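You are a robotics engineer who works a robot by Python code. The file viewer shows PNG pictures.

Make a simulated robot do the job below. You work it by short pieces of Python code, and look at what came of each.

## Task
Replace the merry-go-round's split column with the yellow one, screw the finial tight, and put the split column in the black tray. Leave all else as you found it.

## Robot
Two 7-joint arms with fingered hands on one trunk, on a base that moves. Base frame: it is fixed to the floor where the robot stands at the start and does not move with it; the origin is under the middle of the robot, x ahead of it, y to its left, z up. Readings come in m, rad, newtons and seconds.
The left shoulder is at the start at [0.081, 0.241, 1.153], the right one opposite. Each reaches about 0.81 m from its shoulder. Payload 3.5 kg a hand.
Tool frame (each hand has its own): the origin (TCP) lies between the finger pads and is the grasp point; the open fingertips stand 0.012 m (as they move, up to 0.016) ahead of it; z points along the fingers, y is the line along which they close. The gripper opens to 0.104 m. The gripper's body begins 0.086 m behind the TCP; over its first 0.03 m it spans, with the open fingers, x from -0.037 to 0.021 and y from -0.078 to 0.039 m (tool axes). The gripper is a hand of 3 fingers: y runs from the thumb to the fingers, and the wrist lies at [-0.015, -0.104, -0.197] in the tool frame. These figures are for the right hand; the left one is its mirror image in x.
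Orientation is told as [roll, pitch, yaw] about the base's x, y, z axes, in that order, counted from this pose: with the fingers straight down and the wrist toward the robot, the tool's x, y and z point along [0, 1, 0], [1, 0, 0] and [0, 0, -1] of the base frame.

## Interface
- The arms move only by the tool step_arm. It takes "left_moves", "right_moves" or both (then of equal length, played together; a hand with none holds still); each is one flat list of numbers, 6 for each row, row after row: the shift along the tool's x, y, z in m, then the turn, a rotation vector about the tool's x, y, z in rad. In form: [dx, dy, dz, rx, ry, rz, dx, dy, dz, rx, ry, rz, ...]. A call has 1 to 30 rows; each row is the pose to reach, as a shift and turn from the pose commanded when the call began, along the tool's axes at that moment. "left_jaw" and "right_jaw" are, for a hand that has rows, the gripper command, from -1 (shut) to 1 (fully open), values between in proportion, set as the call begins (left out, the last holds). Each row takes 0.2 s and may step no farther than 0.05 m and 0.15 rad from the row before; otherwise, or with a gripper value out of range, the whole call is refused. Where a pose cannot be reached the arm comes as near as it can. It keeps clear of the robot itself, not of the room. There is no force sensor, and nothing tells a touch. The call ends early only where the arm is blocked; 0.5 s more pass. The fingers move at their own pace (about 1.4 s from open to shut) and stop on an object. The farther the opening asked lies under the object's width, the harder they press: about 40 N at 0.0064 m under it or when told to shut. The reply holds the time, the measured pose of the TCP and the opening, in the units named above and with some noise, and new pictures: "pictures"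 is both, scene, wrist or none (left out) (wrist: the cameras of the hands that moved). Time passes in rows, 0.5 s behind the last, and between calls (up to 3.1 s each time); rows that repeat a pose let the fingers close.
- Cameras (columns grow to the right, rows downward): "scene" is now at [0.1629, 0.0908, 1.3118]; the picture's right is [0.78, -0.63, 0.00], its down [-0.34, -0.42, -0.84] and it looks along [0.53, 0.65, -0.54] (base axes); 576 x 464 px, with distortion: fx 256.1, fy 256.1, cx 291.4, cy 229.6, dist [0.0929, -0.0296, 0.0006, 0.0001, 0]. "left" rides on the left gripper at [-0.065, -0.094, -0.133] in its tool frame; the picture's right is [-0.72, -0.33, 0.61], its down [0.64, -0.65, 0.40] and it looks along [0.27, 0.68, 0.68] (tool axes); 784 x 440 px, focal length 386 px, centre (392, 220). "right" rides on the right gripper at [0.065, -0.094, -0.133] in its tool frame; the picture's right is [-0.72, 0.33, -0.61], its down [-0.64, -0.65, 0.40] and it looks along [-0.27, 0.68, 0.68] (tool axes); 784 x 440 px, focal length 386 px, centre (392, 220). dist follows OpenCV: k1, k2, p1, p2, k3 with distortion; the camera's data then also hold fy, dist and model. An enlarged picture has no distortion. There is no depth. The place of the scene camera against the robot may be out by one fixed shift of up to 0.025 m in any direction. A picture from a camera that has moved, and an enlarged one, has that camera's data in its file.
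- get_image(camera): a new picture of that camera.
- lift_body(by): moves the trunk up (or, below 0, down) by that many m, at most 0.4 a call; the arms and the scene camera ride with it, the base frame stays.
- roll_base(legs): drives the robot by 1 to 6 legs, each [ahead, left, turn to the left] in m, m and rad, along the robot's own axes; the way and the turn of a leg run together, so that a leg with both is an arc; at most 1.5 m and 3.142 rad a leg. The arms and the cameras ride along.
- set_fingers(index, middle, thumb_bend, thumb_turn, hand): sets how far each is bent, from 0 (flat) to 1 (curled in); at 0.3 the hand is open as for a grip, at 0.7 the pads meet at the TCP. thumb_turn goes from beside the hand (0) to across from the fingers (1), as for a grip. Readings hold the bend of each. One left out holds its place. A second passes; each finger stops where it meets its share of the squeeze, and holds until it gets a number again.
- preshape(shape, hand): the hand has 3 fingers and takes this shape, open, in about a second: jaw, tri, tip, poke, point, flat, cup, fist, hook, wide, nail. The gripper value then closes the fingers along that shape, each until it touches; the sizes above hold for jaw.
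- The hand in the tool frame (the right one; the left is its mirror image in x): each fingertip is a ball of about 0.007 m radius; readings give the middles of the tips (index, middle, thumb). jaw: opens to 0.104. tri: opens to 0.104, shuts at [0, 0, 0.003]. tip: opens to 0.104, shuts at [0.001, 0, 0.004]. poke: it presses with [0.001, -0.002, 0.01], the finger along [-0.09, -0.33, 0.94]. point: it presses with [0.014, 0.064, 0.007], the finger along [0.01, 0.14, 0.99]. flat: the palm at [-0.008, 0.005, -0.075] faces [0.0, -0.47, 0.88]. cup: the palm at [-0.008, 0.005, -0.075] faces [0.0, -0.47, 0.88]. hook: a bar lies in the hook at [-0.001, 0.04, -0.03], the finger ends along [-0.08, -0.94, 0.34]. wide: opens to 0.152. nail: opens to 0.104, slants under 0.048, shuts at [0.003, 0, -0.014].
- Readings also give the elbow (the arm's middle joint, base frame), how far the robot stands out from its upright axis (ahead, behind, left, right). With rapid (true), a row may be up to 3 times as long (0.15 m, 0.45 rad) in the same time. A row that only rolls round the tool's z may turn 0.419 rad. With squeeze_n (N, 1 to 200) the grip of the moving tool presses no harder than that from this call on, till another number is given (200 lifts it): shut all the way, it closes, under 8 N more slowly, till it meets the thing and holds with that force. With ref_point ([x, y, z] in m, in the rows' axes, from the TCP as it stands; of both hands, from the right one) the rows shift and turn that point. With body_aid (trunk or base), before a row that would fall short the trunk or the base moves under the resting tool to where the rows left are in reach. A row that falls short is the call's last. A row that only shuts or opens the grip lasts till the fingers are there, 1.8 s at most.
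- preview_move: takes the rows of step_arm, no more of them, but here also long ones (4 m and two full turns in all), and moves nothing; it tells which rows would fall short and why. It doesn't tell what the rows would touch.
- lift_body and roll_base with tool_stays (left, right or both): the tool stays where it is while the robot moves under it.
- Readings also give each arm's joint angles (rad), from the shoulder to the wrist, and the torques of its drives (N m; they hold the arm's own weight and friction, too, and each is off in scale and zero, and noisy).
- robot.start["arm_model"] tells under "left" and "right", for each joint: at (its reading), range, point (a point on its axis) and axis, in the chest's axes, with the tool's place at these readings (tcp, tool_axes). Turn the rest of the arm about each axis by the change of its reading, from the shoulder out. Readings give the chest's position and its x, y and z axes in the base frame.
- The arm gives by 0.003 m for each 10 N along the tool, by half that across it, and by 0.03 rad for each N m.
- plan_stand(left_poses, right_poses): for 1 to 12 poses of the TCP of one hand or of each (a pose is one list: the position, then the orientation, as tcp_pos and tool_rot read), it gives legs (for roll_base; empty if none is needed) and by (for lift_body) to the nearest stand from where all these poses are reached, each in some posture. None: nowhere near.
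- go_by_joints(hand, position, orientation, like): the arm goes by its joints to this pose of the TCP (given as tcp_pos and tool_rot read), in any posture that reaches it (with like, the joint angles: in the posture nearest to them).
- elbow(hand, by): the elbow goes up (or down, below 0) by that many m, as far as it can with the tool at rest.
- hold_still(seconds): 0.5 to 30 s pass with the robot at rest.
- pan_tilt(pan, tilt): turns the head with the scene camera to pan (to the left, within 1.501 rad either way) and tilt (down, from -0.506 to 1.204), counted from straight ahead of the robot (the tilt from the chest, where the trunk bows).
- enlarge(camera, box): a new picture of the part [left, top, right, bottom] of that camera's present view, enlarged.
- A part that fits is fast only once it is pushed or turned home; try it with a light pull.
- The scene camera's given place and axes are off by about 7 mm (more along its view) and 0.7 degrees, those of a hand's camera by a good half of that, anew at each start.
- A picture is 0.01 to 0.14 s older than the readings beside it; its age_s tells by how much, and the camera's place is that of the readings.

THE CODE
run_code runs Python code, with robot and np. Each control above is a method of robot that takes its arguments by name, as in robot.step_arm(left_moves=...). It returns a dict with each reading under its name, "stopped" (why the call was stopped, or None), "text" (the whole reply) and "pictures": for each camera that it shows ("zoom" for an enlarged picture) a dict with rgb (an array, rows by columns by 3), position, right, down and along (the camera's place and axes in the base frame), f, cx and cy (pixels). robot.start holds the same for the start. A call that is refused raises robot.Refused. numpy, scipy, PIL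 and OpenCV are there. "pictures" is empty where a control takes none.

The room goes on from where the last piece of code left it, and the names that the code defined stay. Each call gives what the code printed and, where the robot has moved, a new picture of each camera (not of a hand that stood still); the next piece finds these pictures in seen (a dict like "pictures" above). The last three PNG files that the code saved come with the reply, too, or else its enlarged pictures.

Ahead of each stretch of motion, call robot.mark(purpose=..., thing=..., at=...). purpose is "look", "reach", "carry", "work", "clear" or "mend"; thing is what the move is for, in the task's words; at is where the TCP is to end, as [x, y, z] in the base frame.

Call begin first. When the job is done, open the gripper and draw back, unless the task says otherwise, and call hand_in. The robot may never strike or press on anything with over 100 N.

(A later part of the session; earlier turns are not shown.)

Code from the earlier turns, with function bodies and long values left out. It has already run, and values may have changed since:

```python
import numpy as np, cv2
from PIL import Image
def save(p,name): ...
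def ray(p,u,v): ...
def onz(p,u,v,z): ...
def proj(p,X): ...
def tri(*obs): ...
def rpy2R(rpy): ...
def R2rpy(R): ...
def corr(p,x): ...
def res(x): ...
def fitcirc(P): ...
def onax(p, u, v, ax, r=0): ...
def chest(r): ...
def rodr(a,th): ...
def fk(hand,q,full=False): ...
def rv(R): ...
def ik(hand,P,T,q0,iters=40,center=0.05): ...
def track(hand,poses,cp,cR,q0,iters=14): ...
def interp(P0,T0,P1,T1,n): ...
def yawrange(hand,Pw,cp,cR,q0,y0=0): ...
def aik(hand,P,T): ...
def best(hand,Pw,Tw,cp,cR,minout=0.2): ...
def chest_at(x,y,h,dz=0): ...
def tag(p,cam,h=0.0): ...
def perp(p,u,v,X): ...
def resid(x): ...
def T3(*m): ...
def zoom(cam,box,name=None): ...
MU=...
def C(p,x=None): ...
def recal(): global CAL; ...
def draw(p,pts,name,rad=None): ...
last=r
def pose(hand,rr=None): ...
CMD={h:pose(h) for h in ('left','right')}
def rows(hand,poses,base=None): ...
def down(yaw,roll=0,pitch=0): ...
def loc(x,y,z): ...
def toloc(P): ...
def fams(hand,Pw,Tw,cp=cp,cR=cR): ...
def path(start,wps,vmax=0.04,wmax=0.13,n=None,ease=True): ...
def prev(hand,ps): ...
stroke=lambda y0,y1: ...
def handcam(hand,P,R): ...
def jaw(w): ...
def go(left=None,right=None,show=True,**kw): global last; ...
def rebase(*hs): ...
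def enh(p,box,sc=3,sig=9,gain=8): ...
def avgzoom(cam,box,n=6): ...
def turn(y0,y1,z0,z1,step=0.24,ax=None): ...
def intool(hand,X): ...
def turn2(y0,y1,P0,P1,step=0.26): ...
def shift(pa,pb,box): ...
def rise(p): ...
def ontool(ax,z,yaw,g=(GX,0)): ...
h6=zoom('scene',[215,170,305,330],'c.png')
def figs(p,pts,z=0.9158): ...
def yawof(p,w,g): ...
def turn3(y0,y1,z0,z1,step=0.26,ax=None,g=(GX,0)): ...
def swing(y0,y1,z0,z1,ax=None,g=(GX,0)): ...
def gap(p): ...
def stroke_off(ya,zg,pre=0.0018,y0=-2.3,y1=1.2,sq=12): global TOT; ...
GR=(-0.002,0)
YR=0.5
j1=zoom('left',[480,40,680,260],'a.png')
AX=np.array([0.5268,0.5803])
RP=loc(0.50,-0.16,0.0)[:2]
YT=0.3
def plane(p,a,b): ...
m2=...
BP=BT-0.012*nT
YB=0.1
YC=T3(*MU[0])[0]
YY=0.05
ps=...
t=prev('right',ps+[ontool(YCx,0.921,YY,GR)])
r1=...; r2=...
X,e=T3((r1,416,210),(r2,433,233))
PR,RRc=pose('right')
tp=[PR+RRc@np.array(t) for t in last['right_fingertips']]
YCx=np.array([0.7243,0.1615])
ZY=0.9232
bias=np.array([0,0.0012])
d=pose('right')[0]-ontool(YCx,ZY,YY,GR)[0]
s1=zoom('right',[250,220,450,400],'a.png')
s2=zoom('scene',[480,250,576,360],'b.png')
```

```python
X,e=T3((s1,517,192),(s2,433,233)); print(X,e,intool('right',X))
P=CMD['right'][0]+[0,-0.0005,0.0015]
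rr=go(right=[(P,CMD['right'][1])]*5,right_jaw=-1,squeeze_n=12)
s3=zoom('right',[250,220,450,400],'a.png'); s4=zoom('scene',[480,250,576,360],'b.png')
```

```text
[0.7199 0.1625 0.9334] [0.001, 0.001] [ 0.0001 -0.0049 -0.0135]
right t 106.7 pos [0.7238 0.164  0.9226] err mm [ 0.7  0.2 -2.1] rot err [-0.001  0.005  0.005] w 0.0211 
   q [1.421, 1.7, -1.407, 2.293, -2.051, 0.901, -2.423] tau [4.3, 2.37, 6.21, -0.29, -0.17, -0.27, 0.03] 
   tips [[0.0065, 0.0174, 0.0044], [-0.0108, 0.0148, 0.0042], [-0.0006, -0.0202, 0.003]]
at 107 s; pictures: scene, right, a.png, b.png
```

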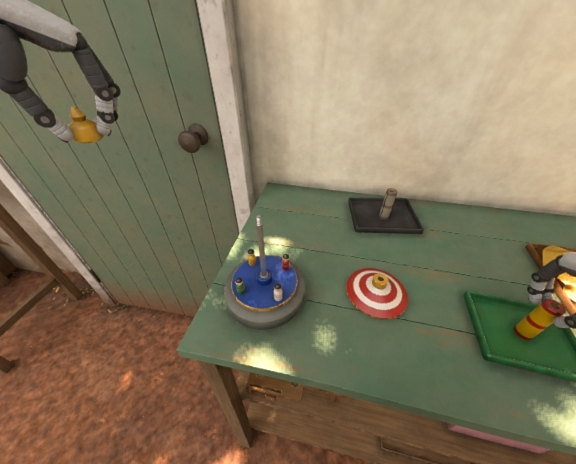

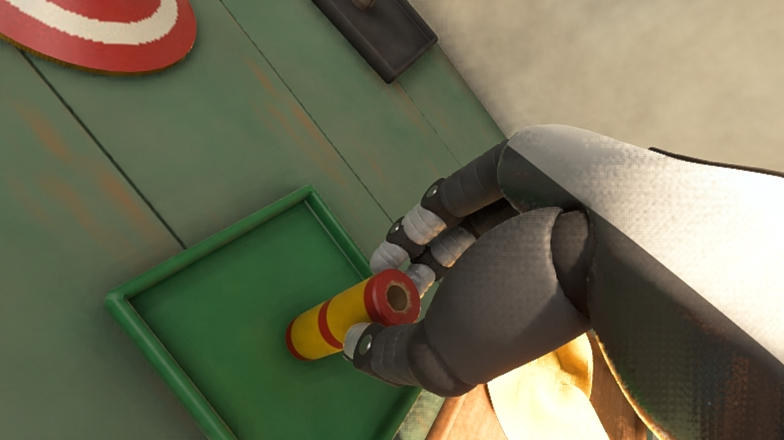

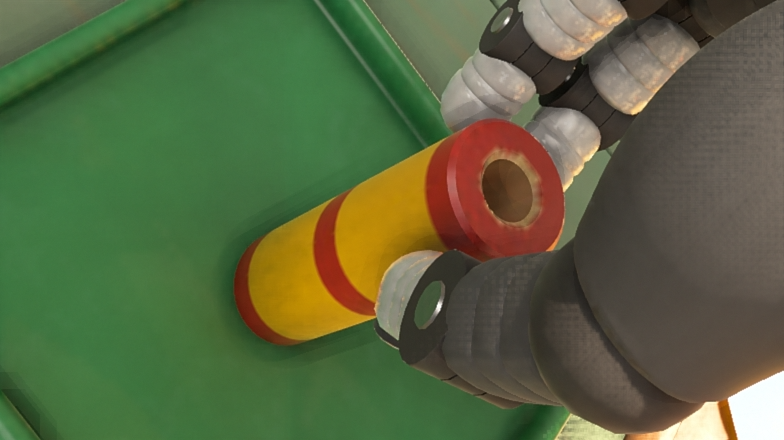

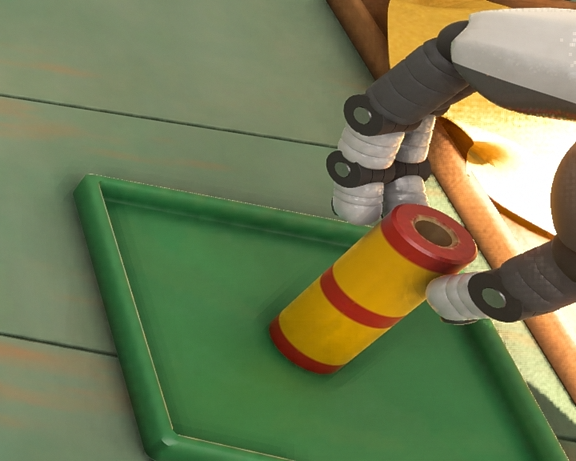

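```python
P0,Rr=CMD['right']
ps=[(P0+[0,0,0.001],Rr),(P0+[0,0,0.010],Rr)]
ps+=path(ps[-1],[(P0+[0,0,0.05],Rr),(loc(0.46,-0.2,1.08),down(0.28)),(loc(0.487,-0.01,1.142),down(0.47)),ontool(AX,1.142,YR,GR),ontool(AX,1.134,YR,GR)],vmax=0.038)
for P,R in ps: print(toloc(P))
t=prev('right',ps+[ontool(AX,0.978,YR,GR)]); print(t)
if t.startswith('every'):
    robot.mark(purpose='carry',thing='yellow column',at=[float(AX[0]),float(AX[1]),0.978])
    rr=go(right=ps)
    t1=zoom('scene',[238,190,278,236],'a.png'); t2=zoom('left',[520,70,600,150],'b.png'); t3=zoom('right',[250,220,450,400],'c.png')
```

```text
[ 0.416  -0.3885  0.9257]
[ 0.416  -0.3885  0.9347]
[ 0.416  -0.3885  0.9558]
[ 0.4164 -0.3871  0.9844]
[ 0.4201 -0.3722  1.0058]
[ 0.4269 -0.3448  1.0243]
[ 0.4356 -0.3093  1.0404]
[ 0.4449 -0.2699  1.0549]
[ 0.4536 -0.2309  1.0683]
[ 0.4606 -0.1967  1.0814]
[ 0.4663 -0.1649  1.0954]
[ 0.4716 -0.1325  1.1098]
[ 0.4763 -0.0996  1.1232]
[ 0.4807 -0.0662  1.134 ]
[ 0.4846 -0.0324  1.1406]
[0.4882 0.0032 1.142 ]
[0.4912 0.0477 1.142 ]
[0.4923 0.0667 1.142 ]
[0.4923 0.0671 1.134 ]
every row is in reach
right t 111.0 pos [0.5256 0.5807 1.1334] err mm [ 0.6 -0.5 -0.6] rot err [0.009 0.005 0.006] w 0.0173 
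   q [1.983, 0.155, -1.265, 1.614, -1.85, 1.524, -2.185] tau [12.11, 0.9, 6.46, -1.47, -0.52, -0.22, 0.08] 
   tips [[0.007, 0.0149, 0.0039], [-0.0107, 0.0121, 0.0034], [0.0006, -0.0177, 0.0021]]
at 111 s; pictures: scene, right, a.png, b.png, c.png
```

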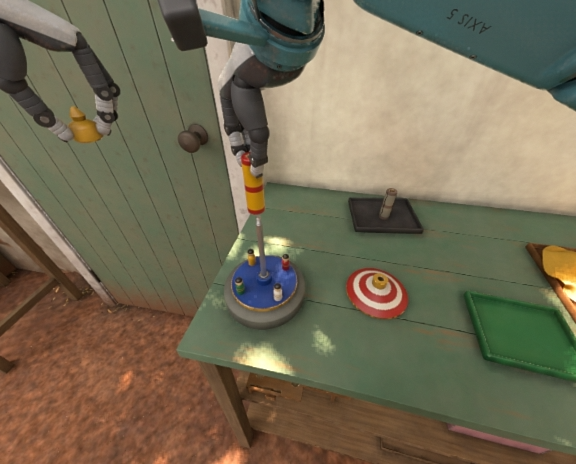

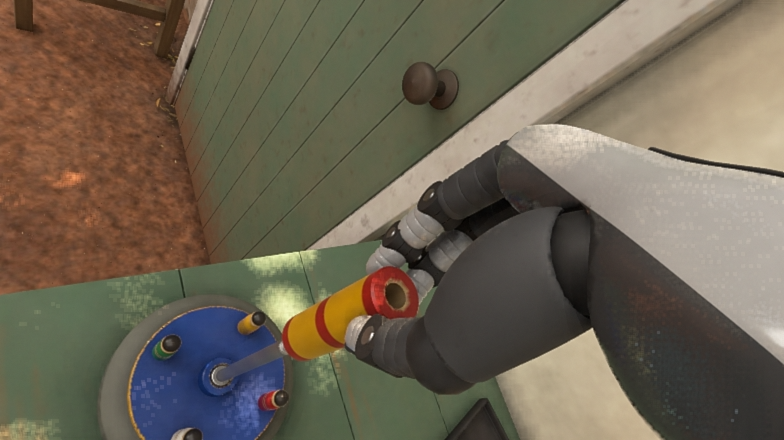

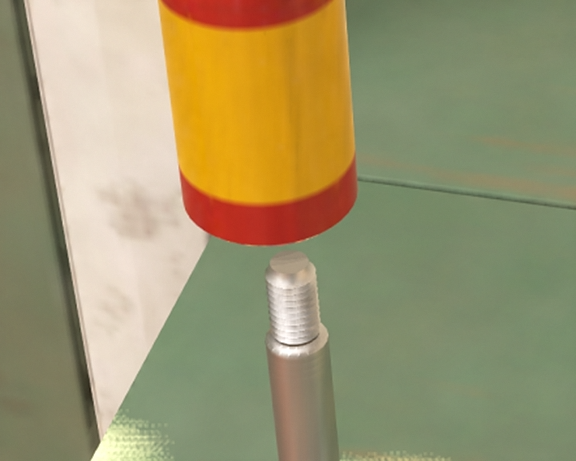

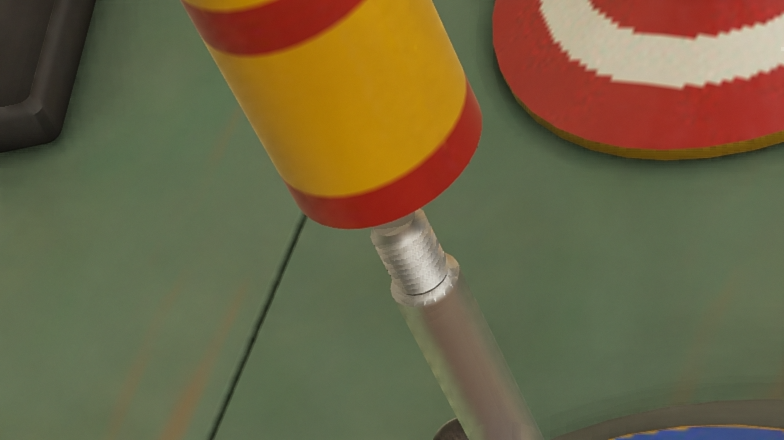

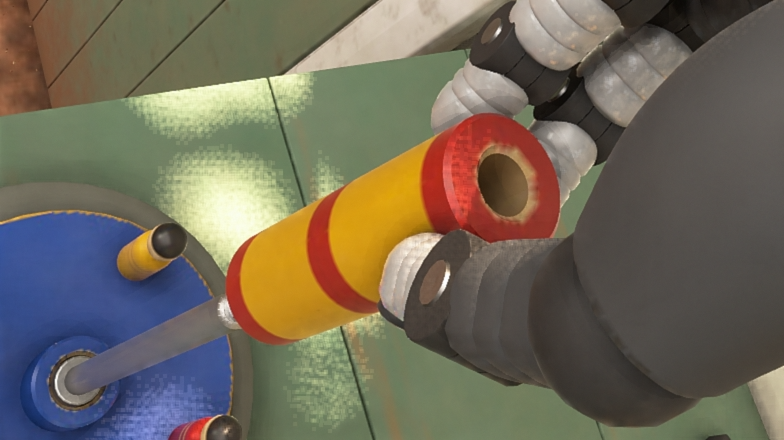

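```python
t4=zoom('scene',[232,148,286,286]); t5=zoom('left',[490,0,640,200])
def edges_auto(p,axis0,zs_,rad,search=0.004,chan=None):
    """silhouette points of a near-vertical cylinder; returns per-height lateral position of axis (m) and mid rays"""
    q=C(p); lab=cv2.GaussianBlur(cv2.cvtColor(p['rgb'],cv2.COLOR_RGB2LAB).astype(np.float32),(0,0),0.8); out=[]
    from scipy.ndimage import map_coordinates
    for z in zs_:
        X=np.r_[axis0,z]; n=X-q['position']; n[2]=0; n/=np.linalg.norm(n); lat=np.array([n[1],-n[0],0]); ee=[]
        for sg in (-1,1):
            ts=np.linspace(-search,search,81)+sg*rad
            uv=np.array([proj(q,X+lat*t) for t in ts])
            if (uv<1).any() or (uv[:,0]>p['rgb'].shape[1]-2).any() or (uv[:,1]>p['rgb'].shape[0]-2).any(): ee=None;break
            v=np.stack([map_coordinates(lab[...,c],[uv[:,1],uv[:,0]],order=1) for c in range(3)],1)*(chan if chan is not None else np.array([0.4,1,1]))
            g=np.linalg.norm(v[4:]-v[:-4],axis=1); ee.append(ts[2:-2][g.argmax()])
        if ee: out.append((z,(ee[0]+ee[1])/2,ee[1]-ee[0]))
    return np.array(out),lat
for nm,p in dict(t1=t1,t2=t2,t4=t4,t5=t5).items():
    o,lat=edges_auto(p,AX,np.arange(1.062,1.125,0.006),0.013); print(nm,'col',lat); print((o*[1,1000,1000]).T.round(3))
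    o,lat=edges_auto(p,AX,np.r_[np.arange(0.92,1.025,0.012),1.032,1.036],0.0048,0.0025); print(nm,'rod'); print((o*[1,1000,1000]).T.round(3))
save(t4,'a.png'); save(t5,'b.png')
```

```text
t1 col [ 0.6918 -0.7221  0.    ]
[[ 1.062  1.068  1.074  1.08   1.086]
 [-2.4   -2.35  -2.3   -2.3   -2.25 ]
 [26.4   26.3   26.4   26.4   26.5  ]]
t1 rod
[[ 1.004  1.016  1.032  1.036]
 [-0.719 -0.719 -0.5   -0.531]
 [10.038 10.038  7.6    7.662]]
t2 col [-0.4774 -0.8787  0.    ]
[[ 1.062  1.068]
 [ 2.25   2.25 ]
 [26.3   26.3  ]]
t2 rod
[[ 0.992  1.004  1.016  1.032  1.036]
 [-1.    -0.969 -0.844 -0.906 -0.719]
 [ 9.975 10.038 10.038  7.412  7.912]]
t4 col [ 0.6918 -0.7221  0.    ]
[[ 1.062  1.068  1.074  1.08   1.086  1.092  1.098  1.104  1.11   1.116
   1.122]
 [-2.5   -2.45  -2.6   -2.3   -2.4   -2.5   -2.6   -2.25  -2.3   -2.05
  -1.1  ]
 [26.4   26.1   26.2   26.4   26.6   25.8   26.    26.1   26.2   26.3
  28.4  ]]
t4 rod
[[ 0.92   0.932  0.944  0.956  0.968  0.98   0.992  1.004  1.016  1.032
   1.036]
 [-0.812 -1.25  -0.969 -0.938 -0.906 -0.938 -0.969 -0.844 -0.906 -0.406
  -0.563]
 [10.1    9.6    9.912  9.85  10.162  9.725  9.788 10.038  9.788  6.912
   6.85 ]]
t5 col [-0.4774 -0.8787  0.    ]
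[[ 1.062  1.068  1.074  1.08   1.086  1.092  1.098  1.104  1.11   1.116
   1.122]
 [ 2.3    2.25   2.3    2.25   2.2    2.25   2.3    2.2    2.25   3.05
   1.05 ]
 [26.2   26.3   26.2   26.3   26.2   25.9   26.    26.4   26.3   24.5
  27.1  ]]
t5 rod
[[ 0.92   0.932  0.944  0.956  0.968  0.98   0.992  1.004  1.016  1.032
   1.036]
 [-1.594 -1.469 -1.406 -1.313 -1.25  -1.125 -1.031  0.719  0.031  0.313
   0.   ]
 [ 9.912  9.788  9.912 10.1   10.1    9.975 10.162  6.662  8.038  5.6
   4.85 ]]
at 111 s; pictures: a.png, b.png
```

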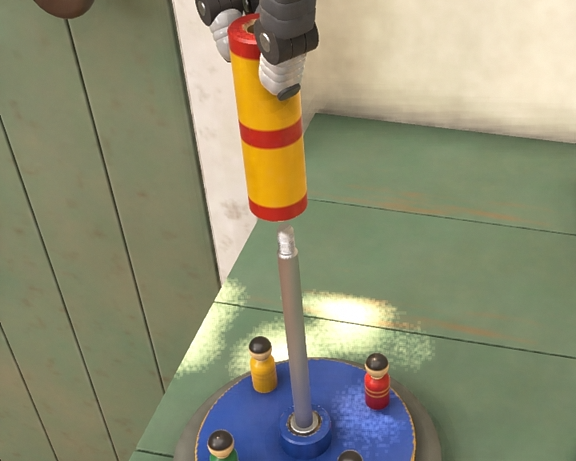

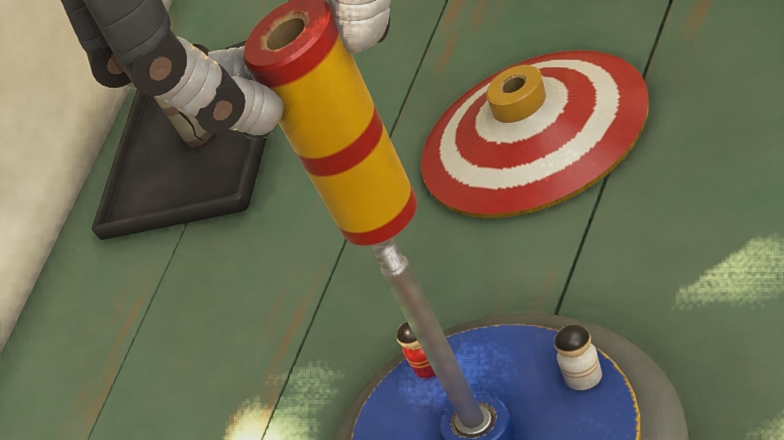

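```python
def offset(pa,pb,zc,rad=0.013,zr=(1.0,1.006,1.012,1.018),verbose=True):
    A=[];b=[]
    for p in (pa,pb):
        o,lat=edges_auto(p,AX,zc,rad,0.005); o=o[np.abs(o[:,2]-2*rad)<0.0012]
        r_,_=edges_auto(p,AX,zr,0.005,0.0025); r_=r_[np.abs(r_[:,2]-0.01)<0.0006]
        A.append(lat[:2]); b.append(np.median(o[:,1])-np.median(r_[:,1]))
        if verbose: print((o[:,1]*1000).round(2),(r_[:,1]*1000).round(2))
    return np.linalg.solve(np.array(A),np.array(b))
d=offset(t1,t2,np.arange(1.06,1.08,0.003)); print(d)
AXc=AX-d
rr=go(right=[ontool(AXc,1.130,YR,GR),ontool(AXc,1.125,YR,GR)])
t6=zoom('scene',[238,190,278,246],'a.png'); t7=zoom('left',[520,70,600,150],'b.png')
d=offset(t6,t7,np.arange(1.052,1.07,0.003)); print(d)
```

```text
[-2.44 -2.44 -2.38 -2.38 -2.31 -2.31 -2.31] [-0.72 -0.72 -0.72]
[2.25 2.25 2.25 2.19 2.25] [-1.   -0.91 -0.91 -0.87]
[-0.0039 -0.0015]
right t 111.6 pos [0.5274 0.5819 1.1243] err mm [-1.5 -0.8 -0.7] rot err [0.009 0.005 0.006] w 0.0173 
   q [1.965, 0.162, -1.278, 1.618, -1.864, 1.508, -2.189] tau [12.5, 0.83, 6.54, -1.55, -0.57, -0.3, 0.04] 
   tips [[0.007, 0.0149, 0.0039], [-0.0107, 0.0121, 0.0034], [0.0006, -0.0177, 0.0021]]
[-0.62 -0.56 -0.56 -0.5  -0.44 -0.44 -0.44] [-0.53 -0.5  -0.56 -0.47]
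[-0.75 -0.75 -0.75 -0.75 -0.75 -0.75 -0.75] [-0.87 -0.81 -0.78 -0.78]
[-0. -0.]
at 112 s; pictures: scene, right, a.png, b.png
```

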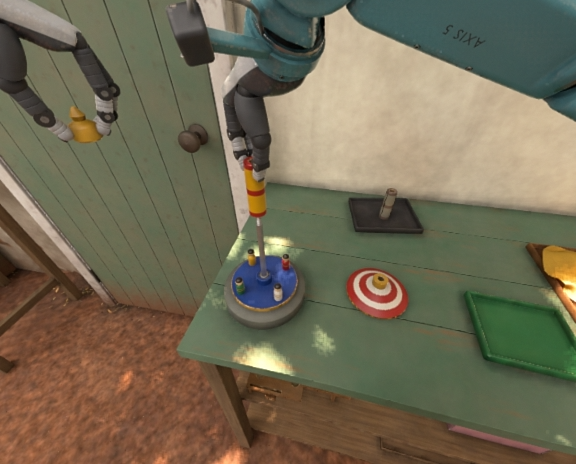

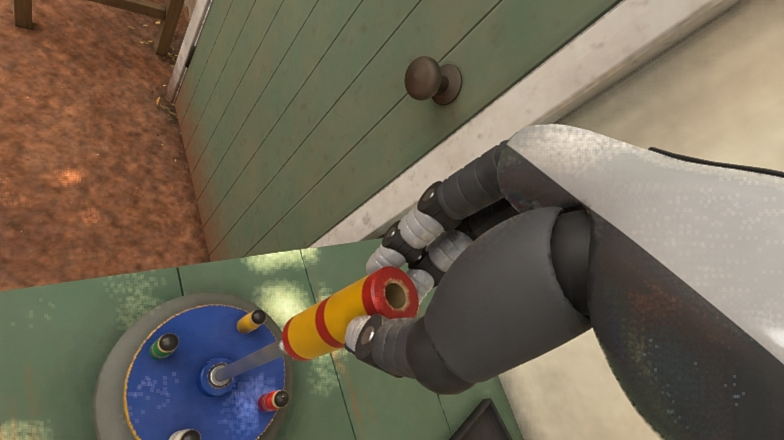

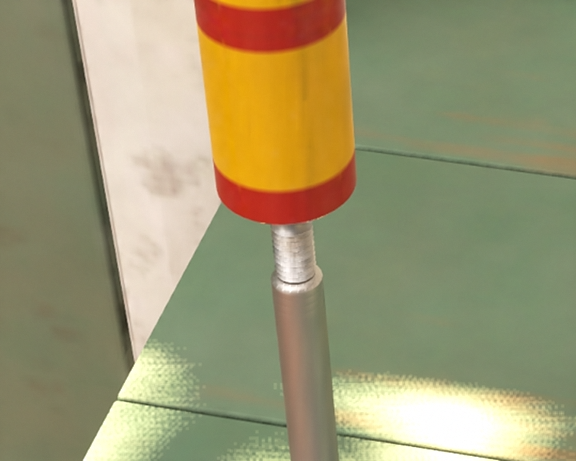

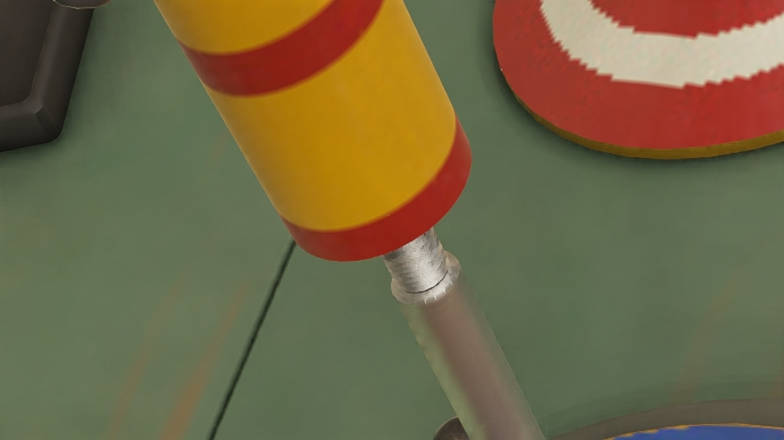

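```python
rr=go(right=[ontool(AXc,z,YR,GR) for z in (1.120,1.114,1.108,1.102,1.095,1.088)])
t8=zoom('scene',[232,160,286,290],'a.png'); t9=zoom('left',[490,20,640,220],'b.png')
print(offset(t8,t9,np.arange(1.015,1.06,0.006),zr=(0.94,0.95,0.96,0.97,0.98)))
```

```text
right t 113.2 pos [0.5273 0.5828 1.0883] err mm [-1.6  0.1  0.3] rot err [0.009 0.005 0.006] w 0.0169 
   q [1.906, 0.182, -1.325, 1.682, -1.923, 1.468, -2.142] tau [12.62, 0.55, 6.35, -1.71, -0.47, -0.3, 0.11] 
   tips [[0.007, 0.0149, 0.0039], [-0.0107, 0.0121, 0.0034], [0.0006, -0.0177, 0.0021]]
[-1.31 -1.31 -1.25 -1.25 -1.19 -1.   -1.   -1.06] [-0.91 -0.84 -0.91 -0.84 -0.72]
[-1.5  -1.44 -1.44 -1.37 -1.37 -0.94 -1.25 -1.19] [-1.53 -1.53 -1.34]
[-0.0005  0.0001]
at 113 s; pictures: scene, right, a.png, b.png
```

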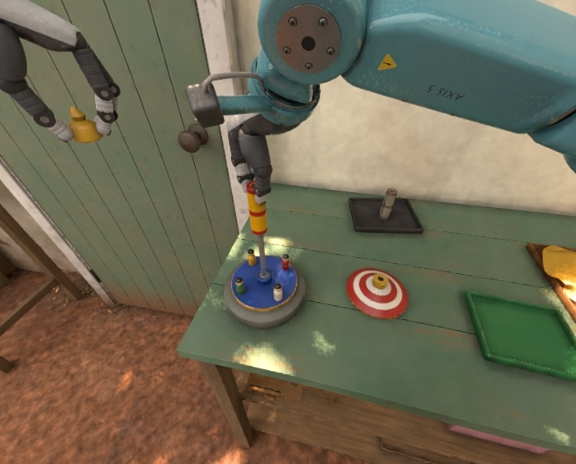

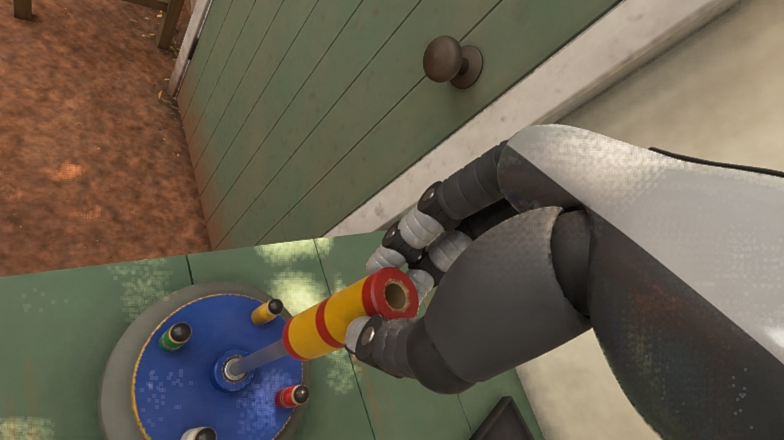

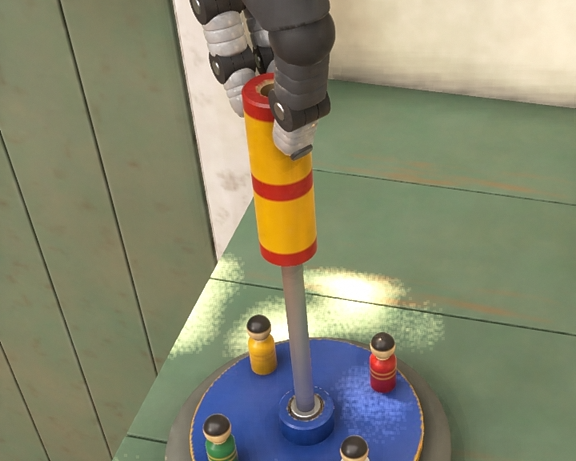

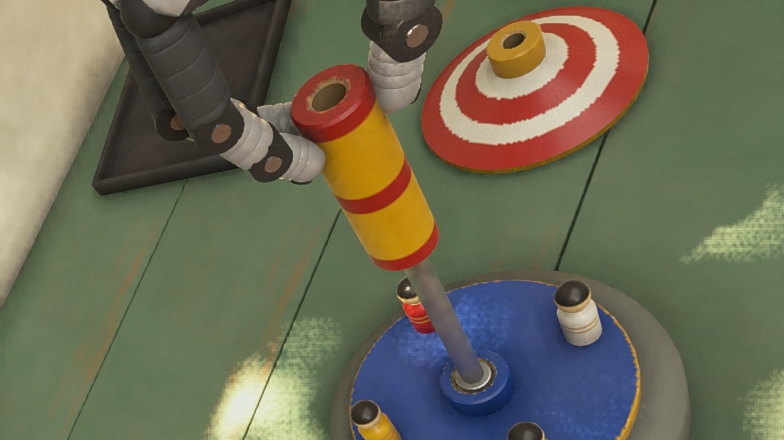

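```python
zz=(1.078,1.062,1.044,1.026,1.008,0.994,0.985,0.980,0.9765)
rr=go(right=[ontool(AXc+np.array([0.0005+0.0008*(1.088-z)/0.11,0]),z,YR,GR) for z in zz])
u1=zoom('left',[480,40,680,260],'a.png'); u2=zoom('scene',[215,200,315,330],'b.png'); u3=zoom('right',[250,220,450,400],'c.png')
```

```text
right t 115.2 pos [0.5289 0.5814 0.9768] err mm [-1.3 -1.3  0.3] rot err [0.009 0.005 0.006] w 0.0169 
   q [1.721, 0.218, -1.485, 1.778, -2.142, 1.332, -2.039] tau [12.62, 0.48, 6.82, -1.61, -0.88, 0.01, 0.0] 
   tips [[0.007, 0.0149, 0.0039], [-0.0107, 0.0111, 0.0027], [0.0006, -0.0177, 0.0021]]
at 115 s; pictures: scene, right, a.png, b.png, c.png
```

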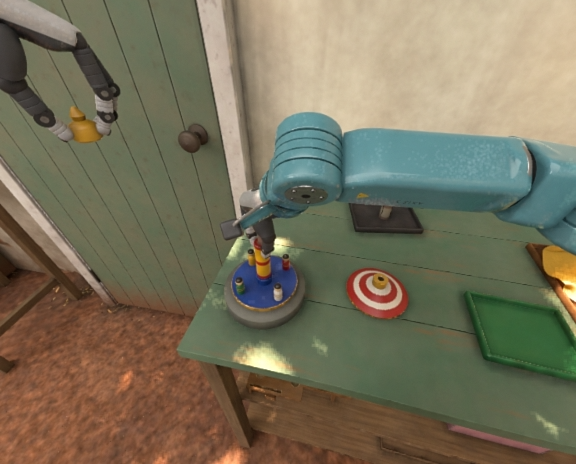

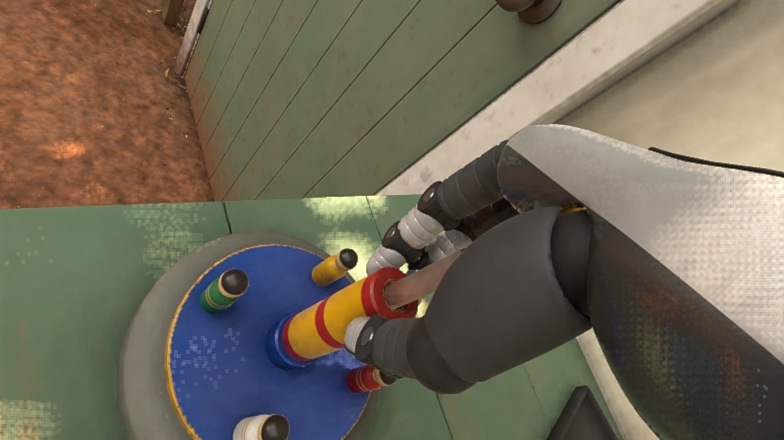

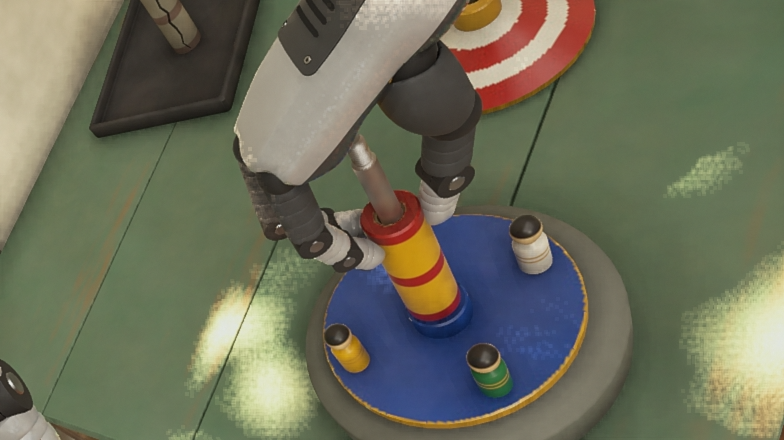

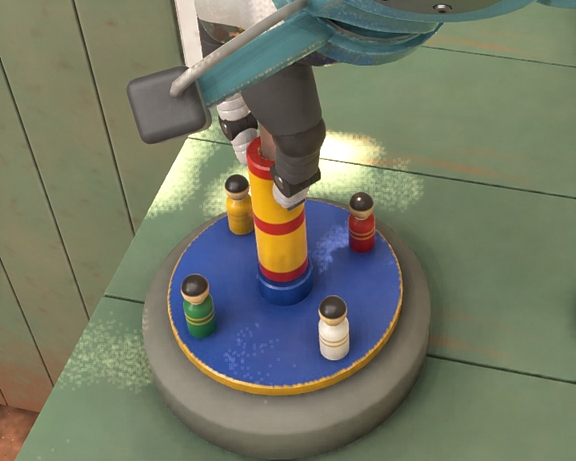

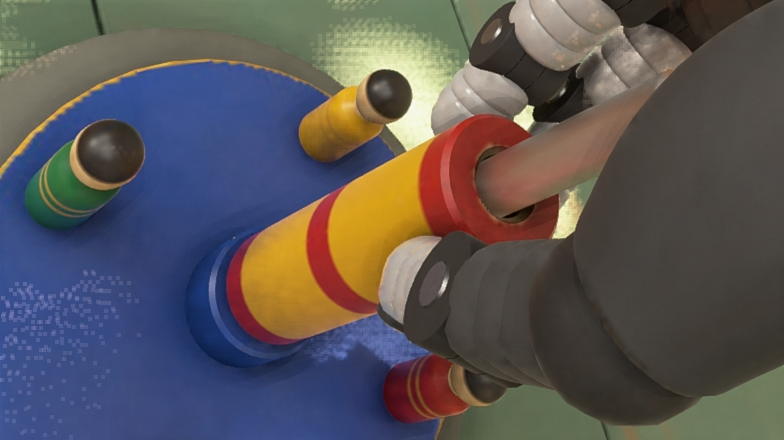

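```python
X,e=T3((m2,295,157),(t5,514,84),(t9,513,40)); print(X,e,onz(C(m2),295,157,0.884))
Rt=down(YT); print('by kinematics',ontool(RP,0.88,YT,GR)[0]+Rt@np.array([-0.003,-0.002,0]))
A2=AXc+[0.0013,0]
ps=[ontool(A2,0.9745,YR,GR),ontool(A2,0.975,YR,GR),ontool(A2,0.982,YR,GR)]
RP2=(RP+Rt[:2,:2]@np.array([-0.001,-0.002])); print(RP2)
ps+=path(ps[-1],[ontool(A2,1.05,YR,GR),(loc(0.495,0.02,1.075),down(YR)),(loc(0.498,-0.08,1.03),down(0.4)),ontool(RP2,0.94,YT,GR),ontool(RP2,0.905,YT,GR)],vmax=0.036)
for P,R in ps: print(toloc(P))
t=prev('right',ps); print(t)
```

```text
[0.6625 0.3958 0.8803] [0.0002, 0.0003, 0.0004] [0.659  0.3955 0.884 ]
by kinematics [0.6608 0.3971 0.88  ]
[0.6608 0.3971]
[0.4974 0.0653 0.9745]
[0.4974 0.0653 0.975 ]
[0.4974 0.0653 0.982 ]
[0.4974 0.0653 1.0086]
[0.4974 0.0653 1.0458]
[0.4958 0.0396 1.0706]
[0.495  0.0001 1.0722]
[ 0.4964 -0.038   1.0564]
[ 0.4979 -0.0734  1.0345]
[ 0.4981 -0.1068  1.0109]
[ 0.498  -0.14    0.9813]
[ 0.4978 -0.1589  0.9478]
[ 0.4978 -0.1596  0.9196]
[ 0.4978 -0.1596  0.905 ]
every row is in reach
at 115 s; pictures: scene
```

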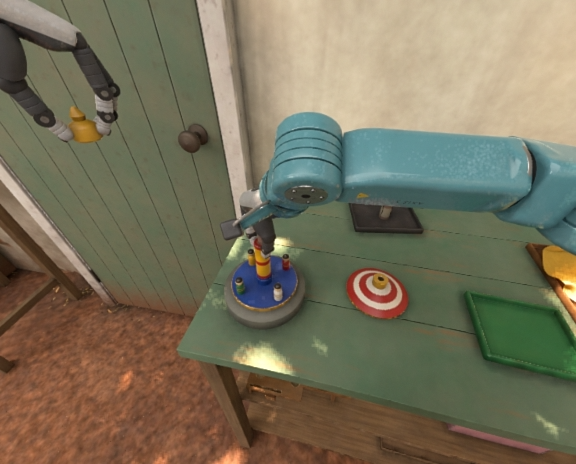

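```python
RP2=np.array([0.661,0.3968])
robot.mark(purpose='reach',thing='roof of the merry-go-round',at=[float(RP2[0]),float(RP2[1]),0.882])
rr=go(right=ps,right_jaw=jaw(0.054))
v1=zoom('right',[190,190,440,440],'a.png'); v2=zoom('scene',[215,200,315,330],'b.png'); v3=zoom('left',[560,0,700,110],'c.png')
```

```text
right t 118.5 pos [0.6592 0.3986 0.9049] err mm [-0.   0.3 -0.1] rot err [0.002 0.002 0.004] w 0.0534 
   q [1.501, 0.904, -1.475, 2.142, -2.286, 1.199, -2.11] tau [10.6, 0.55, 6.52, 0.47, -0.44, -0.13, 0.07] 
   tips [[0.0059, 0.0341, 0.0042], [-0.011, 0.0343, 0.0035], [0.0, -0.0351, 0.0032]]
at 118 s; pictures: scene, right, a.png, b.png, c.png
```

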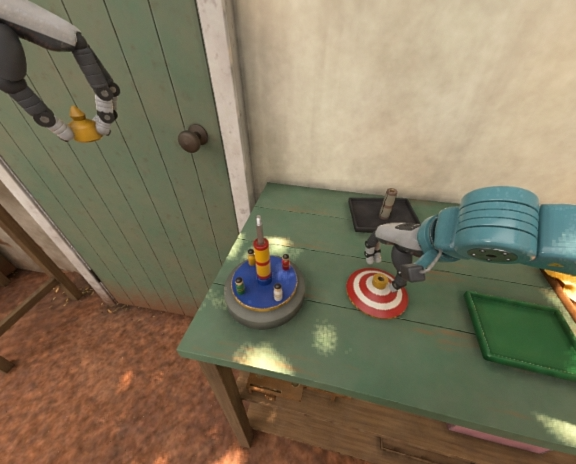

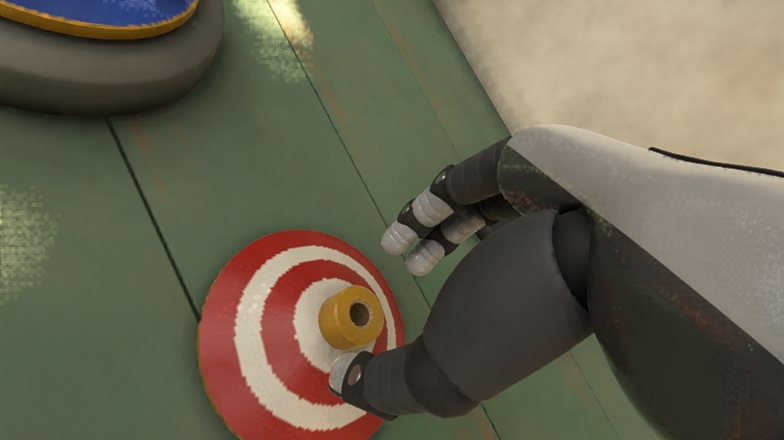

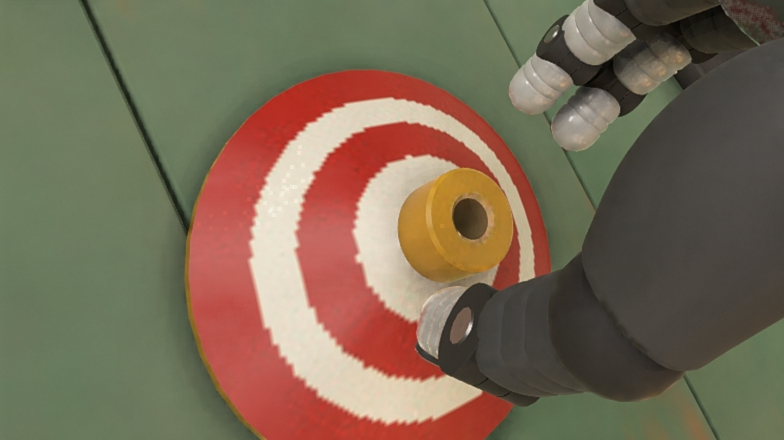

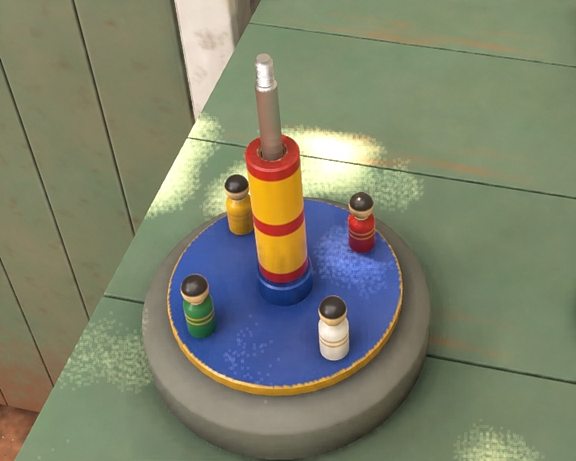

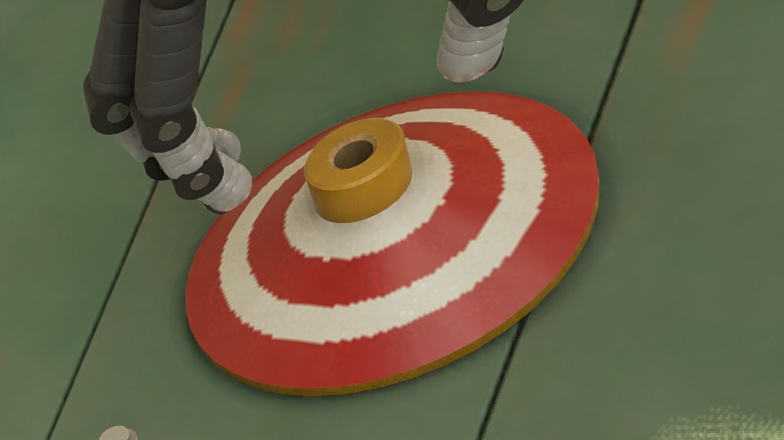

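```python
print('col top',onax(C(v2),273,154,AX))
X,e=T3((v1,470,218),(v3,353,154)); print(X,e,intool('right',X))
X1=onz(C(v1),470,218,0.884); print(X1,intool('right',X1))
ZR=0.8815
if np.linalg.norm(X[:2]-RP2)<0.004:
    RP3=(RP2*2+X[:2]+X1[:2])/4; print(RP3)
    rr=go(right=[ontool(RP3,z,YT,GR) for z in (0.893,0.884,ZR)])
    rr=go(right=[CMD['right']],right_jaw=-1,squeeze_n=12)
    v4=zoom('right',[190,190,440,440],'a.png'); v5=zoom('left',[560,0,700,110],'b.png')
```

```text
col top (np.float64(0.983), np.float64(-0.0005))
[0.6606 0.398  0.8829] [0.0003, 0.0003] [-0.0015  0.0004  0.022 ]
[0.6602 0.3979 0.884 ] [-0.0013  0.      0.0209]
[0.6607 0.3974]
right t 119.6 pos [0.6596 0.3985 0.881 ] err mm [ 0.5 -0.1 -0.5] rot err [0.002 0.002 0.004] w 0.0534 
   q [1.45, 0.897, -1.499, 2.122, -2.354, 1.161, -2.094] tau [10.3, 0.85, 6.71, 0.5, -0.49, -0.16, 0.04] 
   tips [[0.0059, 0.0341, 0.0042], [-0.011, 0.0343, 0.0035], [0.0, -0.0351, 0.0032]]
right t 121.7 pos [0.6597 0.3984 0.881 ] err mm [ 0.6 -0.2 -0.5] rot err [0.002 0.002 0.004] w 0.0195 
   q [1.449, 0.897, -1.499, 2.122, -2.356, 1.161, -2.094] tau [10.87, 0.8, 6.41, 0.37, -0.41, -0.2, 0.08] 
   tips [[0.0061, 0.0154, 0.0043], [-0.0114, 0.0166, 0.0041], [-0.0002, -0.02, 0.0031]]
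at 122 s; pictures: scene, right, a.png, b.png
```

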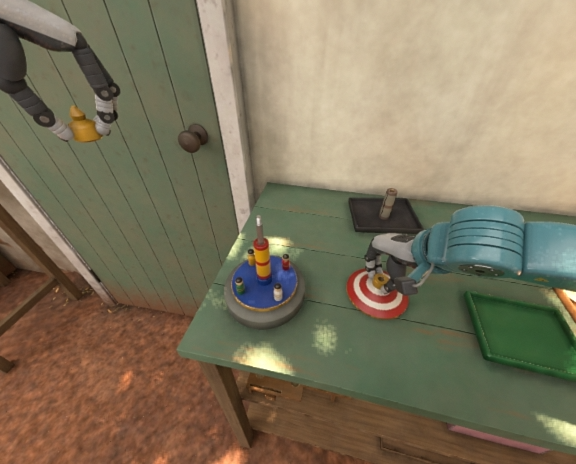

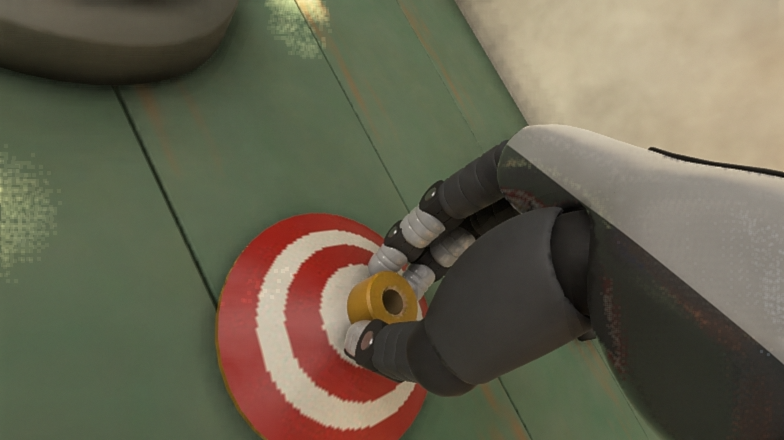

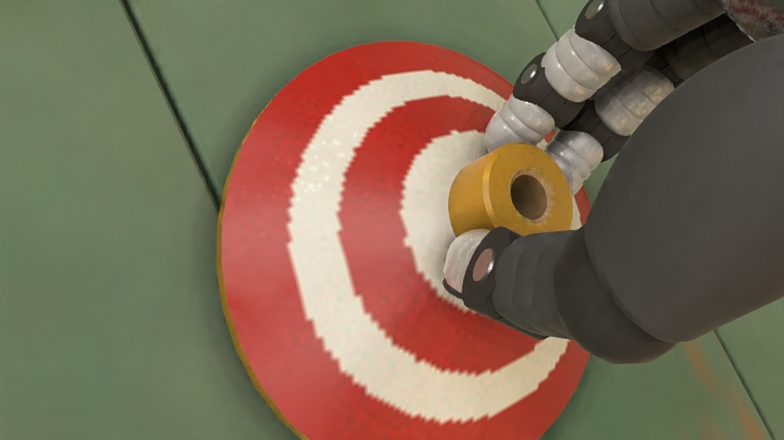

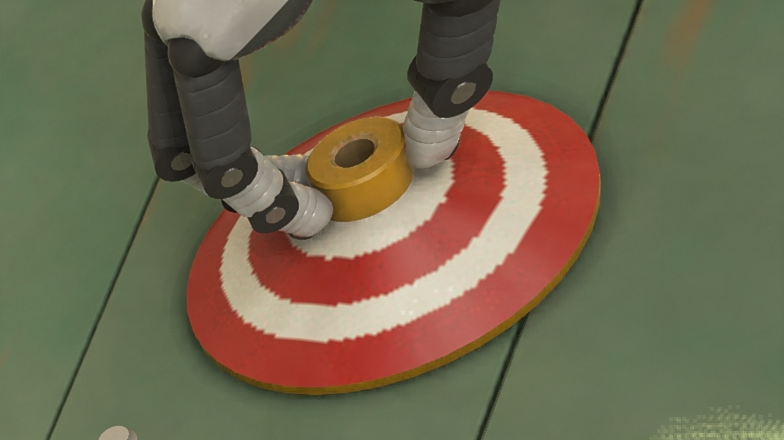

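```python
P0,Rr=CMD['right']
ps=[(P0+[0,0,0.008],Rr)]
AXr=AX+[0.001,0.0005]
ps+=path(ps[-1],[(P0+[0,0,0.06],Rr),(loc(0.498,-0.125,1.04),down(0.35)),(loc(0.495,-0.03,1.105),down(0.45)),ontool(AXr,1.105,YR,GR),ontool(AXr,1.093,YR,GR)],vmax=0.038)
for P,R in ps: print(toloc(P))
t=prev('right',ps); print(t)
if t.startswith('every'):
    robot.mark(purpose='carry',thing='roof of the merry-go-round',at=[float(AX[0]),float(AX[1]),1.027])
    rr=go(right=ps)
    w1=zoom('scene',[208,165,308,275],'a.png'); w2=zoom('left',[490,40,670,190],'b.png'); w3=zoom('right',[190,190,440,440],'c.png')
```

```text
[ 0.4979 -0.1593  0.8895]
[ 0.4979 -0.1593  0.9094]
[ 0.4979 -0.1593  0.9448]
[ 0.4979 -0.1528  0.981 ]
[ 0.498  -0.1388  1.0159]
[ 0.498  -0.1219  1.0445]
[ 0.4973 -0.0973  1.0716]
[ 0.4961 -0.0653  1.0947]
[ 0.495  -0.0316  1.105 ]
[0.4942 0.0103 1.105 ]
[0.4936 0.0533 1.105 ]
[0.4934 0.067  1.105 ]
[0.4934 0.067  1.093 ]
every row is in reach
right t 124.7 pos [0.5249 0.5809 1.0921] err mm [-1.1 -0.8 -0.9] rot err [-0.002  0.003  0.002] w 0.0193 
   q [1.946, 0.175, -1.342, 1.672, -1.885, 1.463, -2.135] tau [12.26, 0.96, 7.18, -1.27, -0.61, -0.3, 0.09] 
   tips [[0.0063, 0.0145, 0.0041], [-0.0122, 0.0148, 0.0038], [-0.0002, -0.02, 0.0031]]
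at 125 s; pictures: scene, right, a.png, b.png, c.png
```

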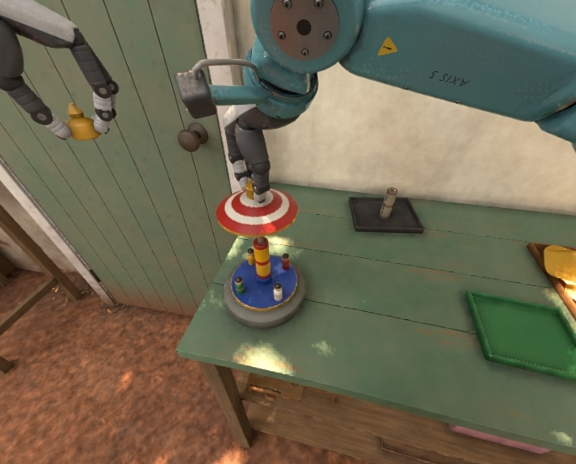

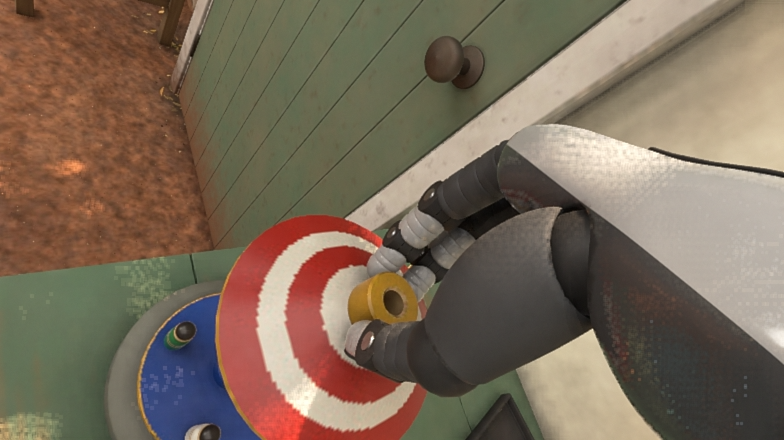

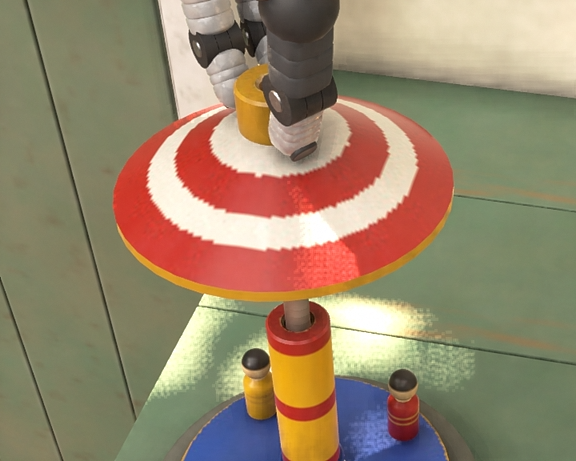

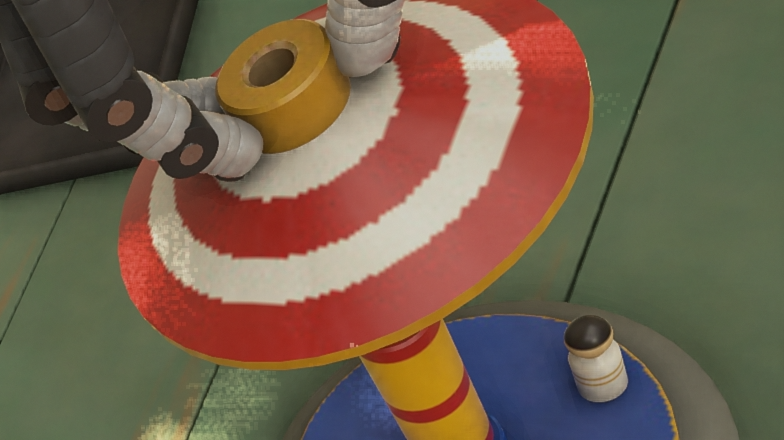

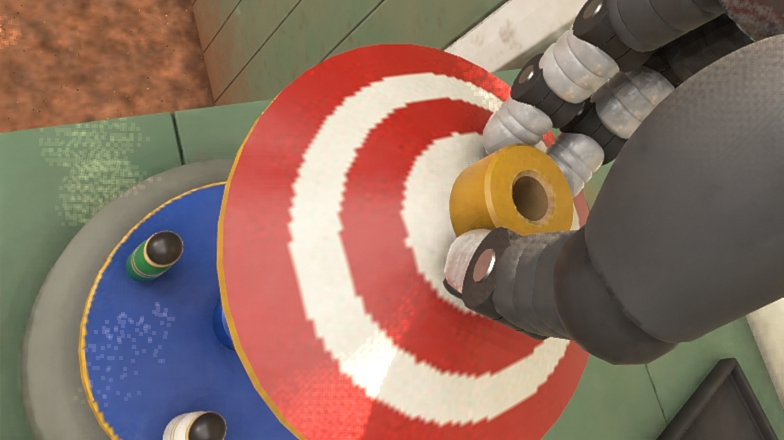

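```python
def latmap(p,ax):
    q=C(p); Hh,Ww=p['rgb'].shape[:2]; u,v=np.meshgrid(np.arange(Ww),np.arange(Hh))
    d=((u-q['cx'])/q['f'])[...,None]*q['right']+((v-q['cy'])/q['f'])[...,None]*q['down']+q['along']
    n=np.r_[ax-q['position'][:2],0]; D=np.linalg.norm(n); n/=D; lat=np.array([n[1],-n[0],0])
    return np.arctan2(d@lat,d@n),D,lat
def roof_lat(p,seed,ax=None):
    ax=AX if ax is None else ax
    lab=cv2.GaussianBlur(cv2.cvtColor(p['rgb'],cv2.COLOR_RGB2LAB).astype(np.float32),(0,0),0.7)
    m=((lab[...,1]>140)|((lab[...,2]>165)&(lab[...,1]>128))).astype(np.uint8)
    m=cv2.morphologyEx(m,cv2.MORPH_OPEN,np.ones((3,3),np.uint8))
    n,L=cv2.connectedComponents(m); m=L==L[seed[1],seed[0]]
    A,D,lat=latmap(p,ax); a0,a1=A[m].min(),A[m].max()
    return D*np.sin((a0+a1)/2),D*np.sin((a1-a0)/2),lat,m
w4=zoom('left',[490,30,680,200])
for p,seed in ((w1,(280,270)),(w4,(330,300))):
    c,rad,lat,m=roof_lat(p,seed); o,_=edges_auto(p,AX,np.arange(0.925,0.975,0.006),0.013,0.004)
    print(round(c*1000,2),round(rad*1000,2),lat,(o[:,1]*1000).round(2),(o[:,2]*1000).round(1))
    im=p['rgb'].copy(); im[m]=im[m]//2; Image.fromarray(im).save('a.png' if p is w1 else 'b.png')
print('refs on rod: ',roof_lat(j1,(400,295))[:2],roof_lat(h6,(288,270))[:2])
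print('rod in w1',edges_auto(w1,AX,(0.988,0.992,0.996),0.005,0.0025)[0])
print('hub top in left',onax(C(w2),271,65,AX))
```

```text
-0.17 60.7 [ 0.6924 -0.7215  0.    ] [-0.8  -0.6  -0.85 -0.65 -0.85 -0.7  -0.85 -1.05 -0.45] [26.  26.2 26.3 25.7 25.9 26.2 26.3 26.5 25.1]
1.36 60.04 [-0.4781 -0.8783  0.    ] [-2.1  -2.05 -2.65 -2.   -2.   -1.95 -1.85 -1.9   0.3 ] [26.  26.1 24.5 25.8 26.  25.9 26.1 26.2 32.8]
refs on rod:  (np.float64(-0.0009167596645236432), np.float64(0.05934956166090292)) (np.float64(-0.0009149063926340471), np.float64(0.060419263141763414))
rod in w1 [[ 0.988  -0.0006  0.0101]
 [ 0.992  -0.0007  0.01  ]
 [ 0.996  -0.0006  0.0104]]
hub top in left (np.float64(1.0962), np.float64(0.0012))
at 125 s; pictures: a.png, b.png
```

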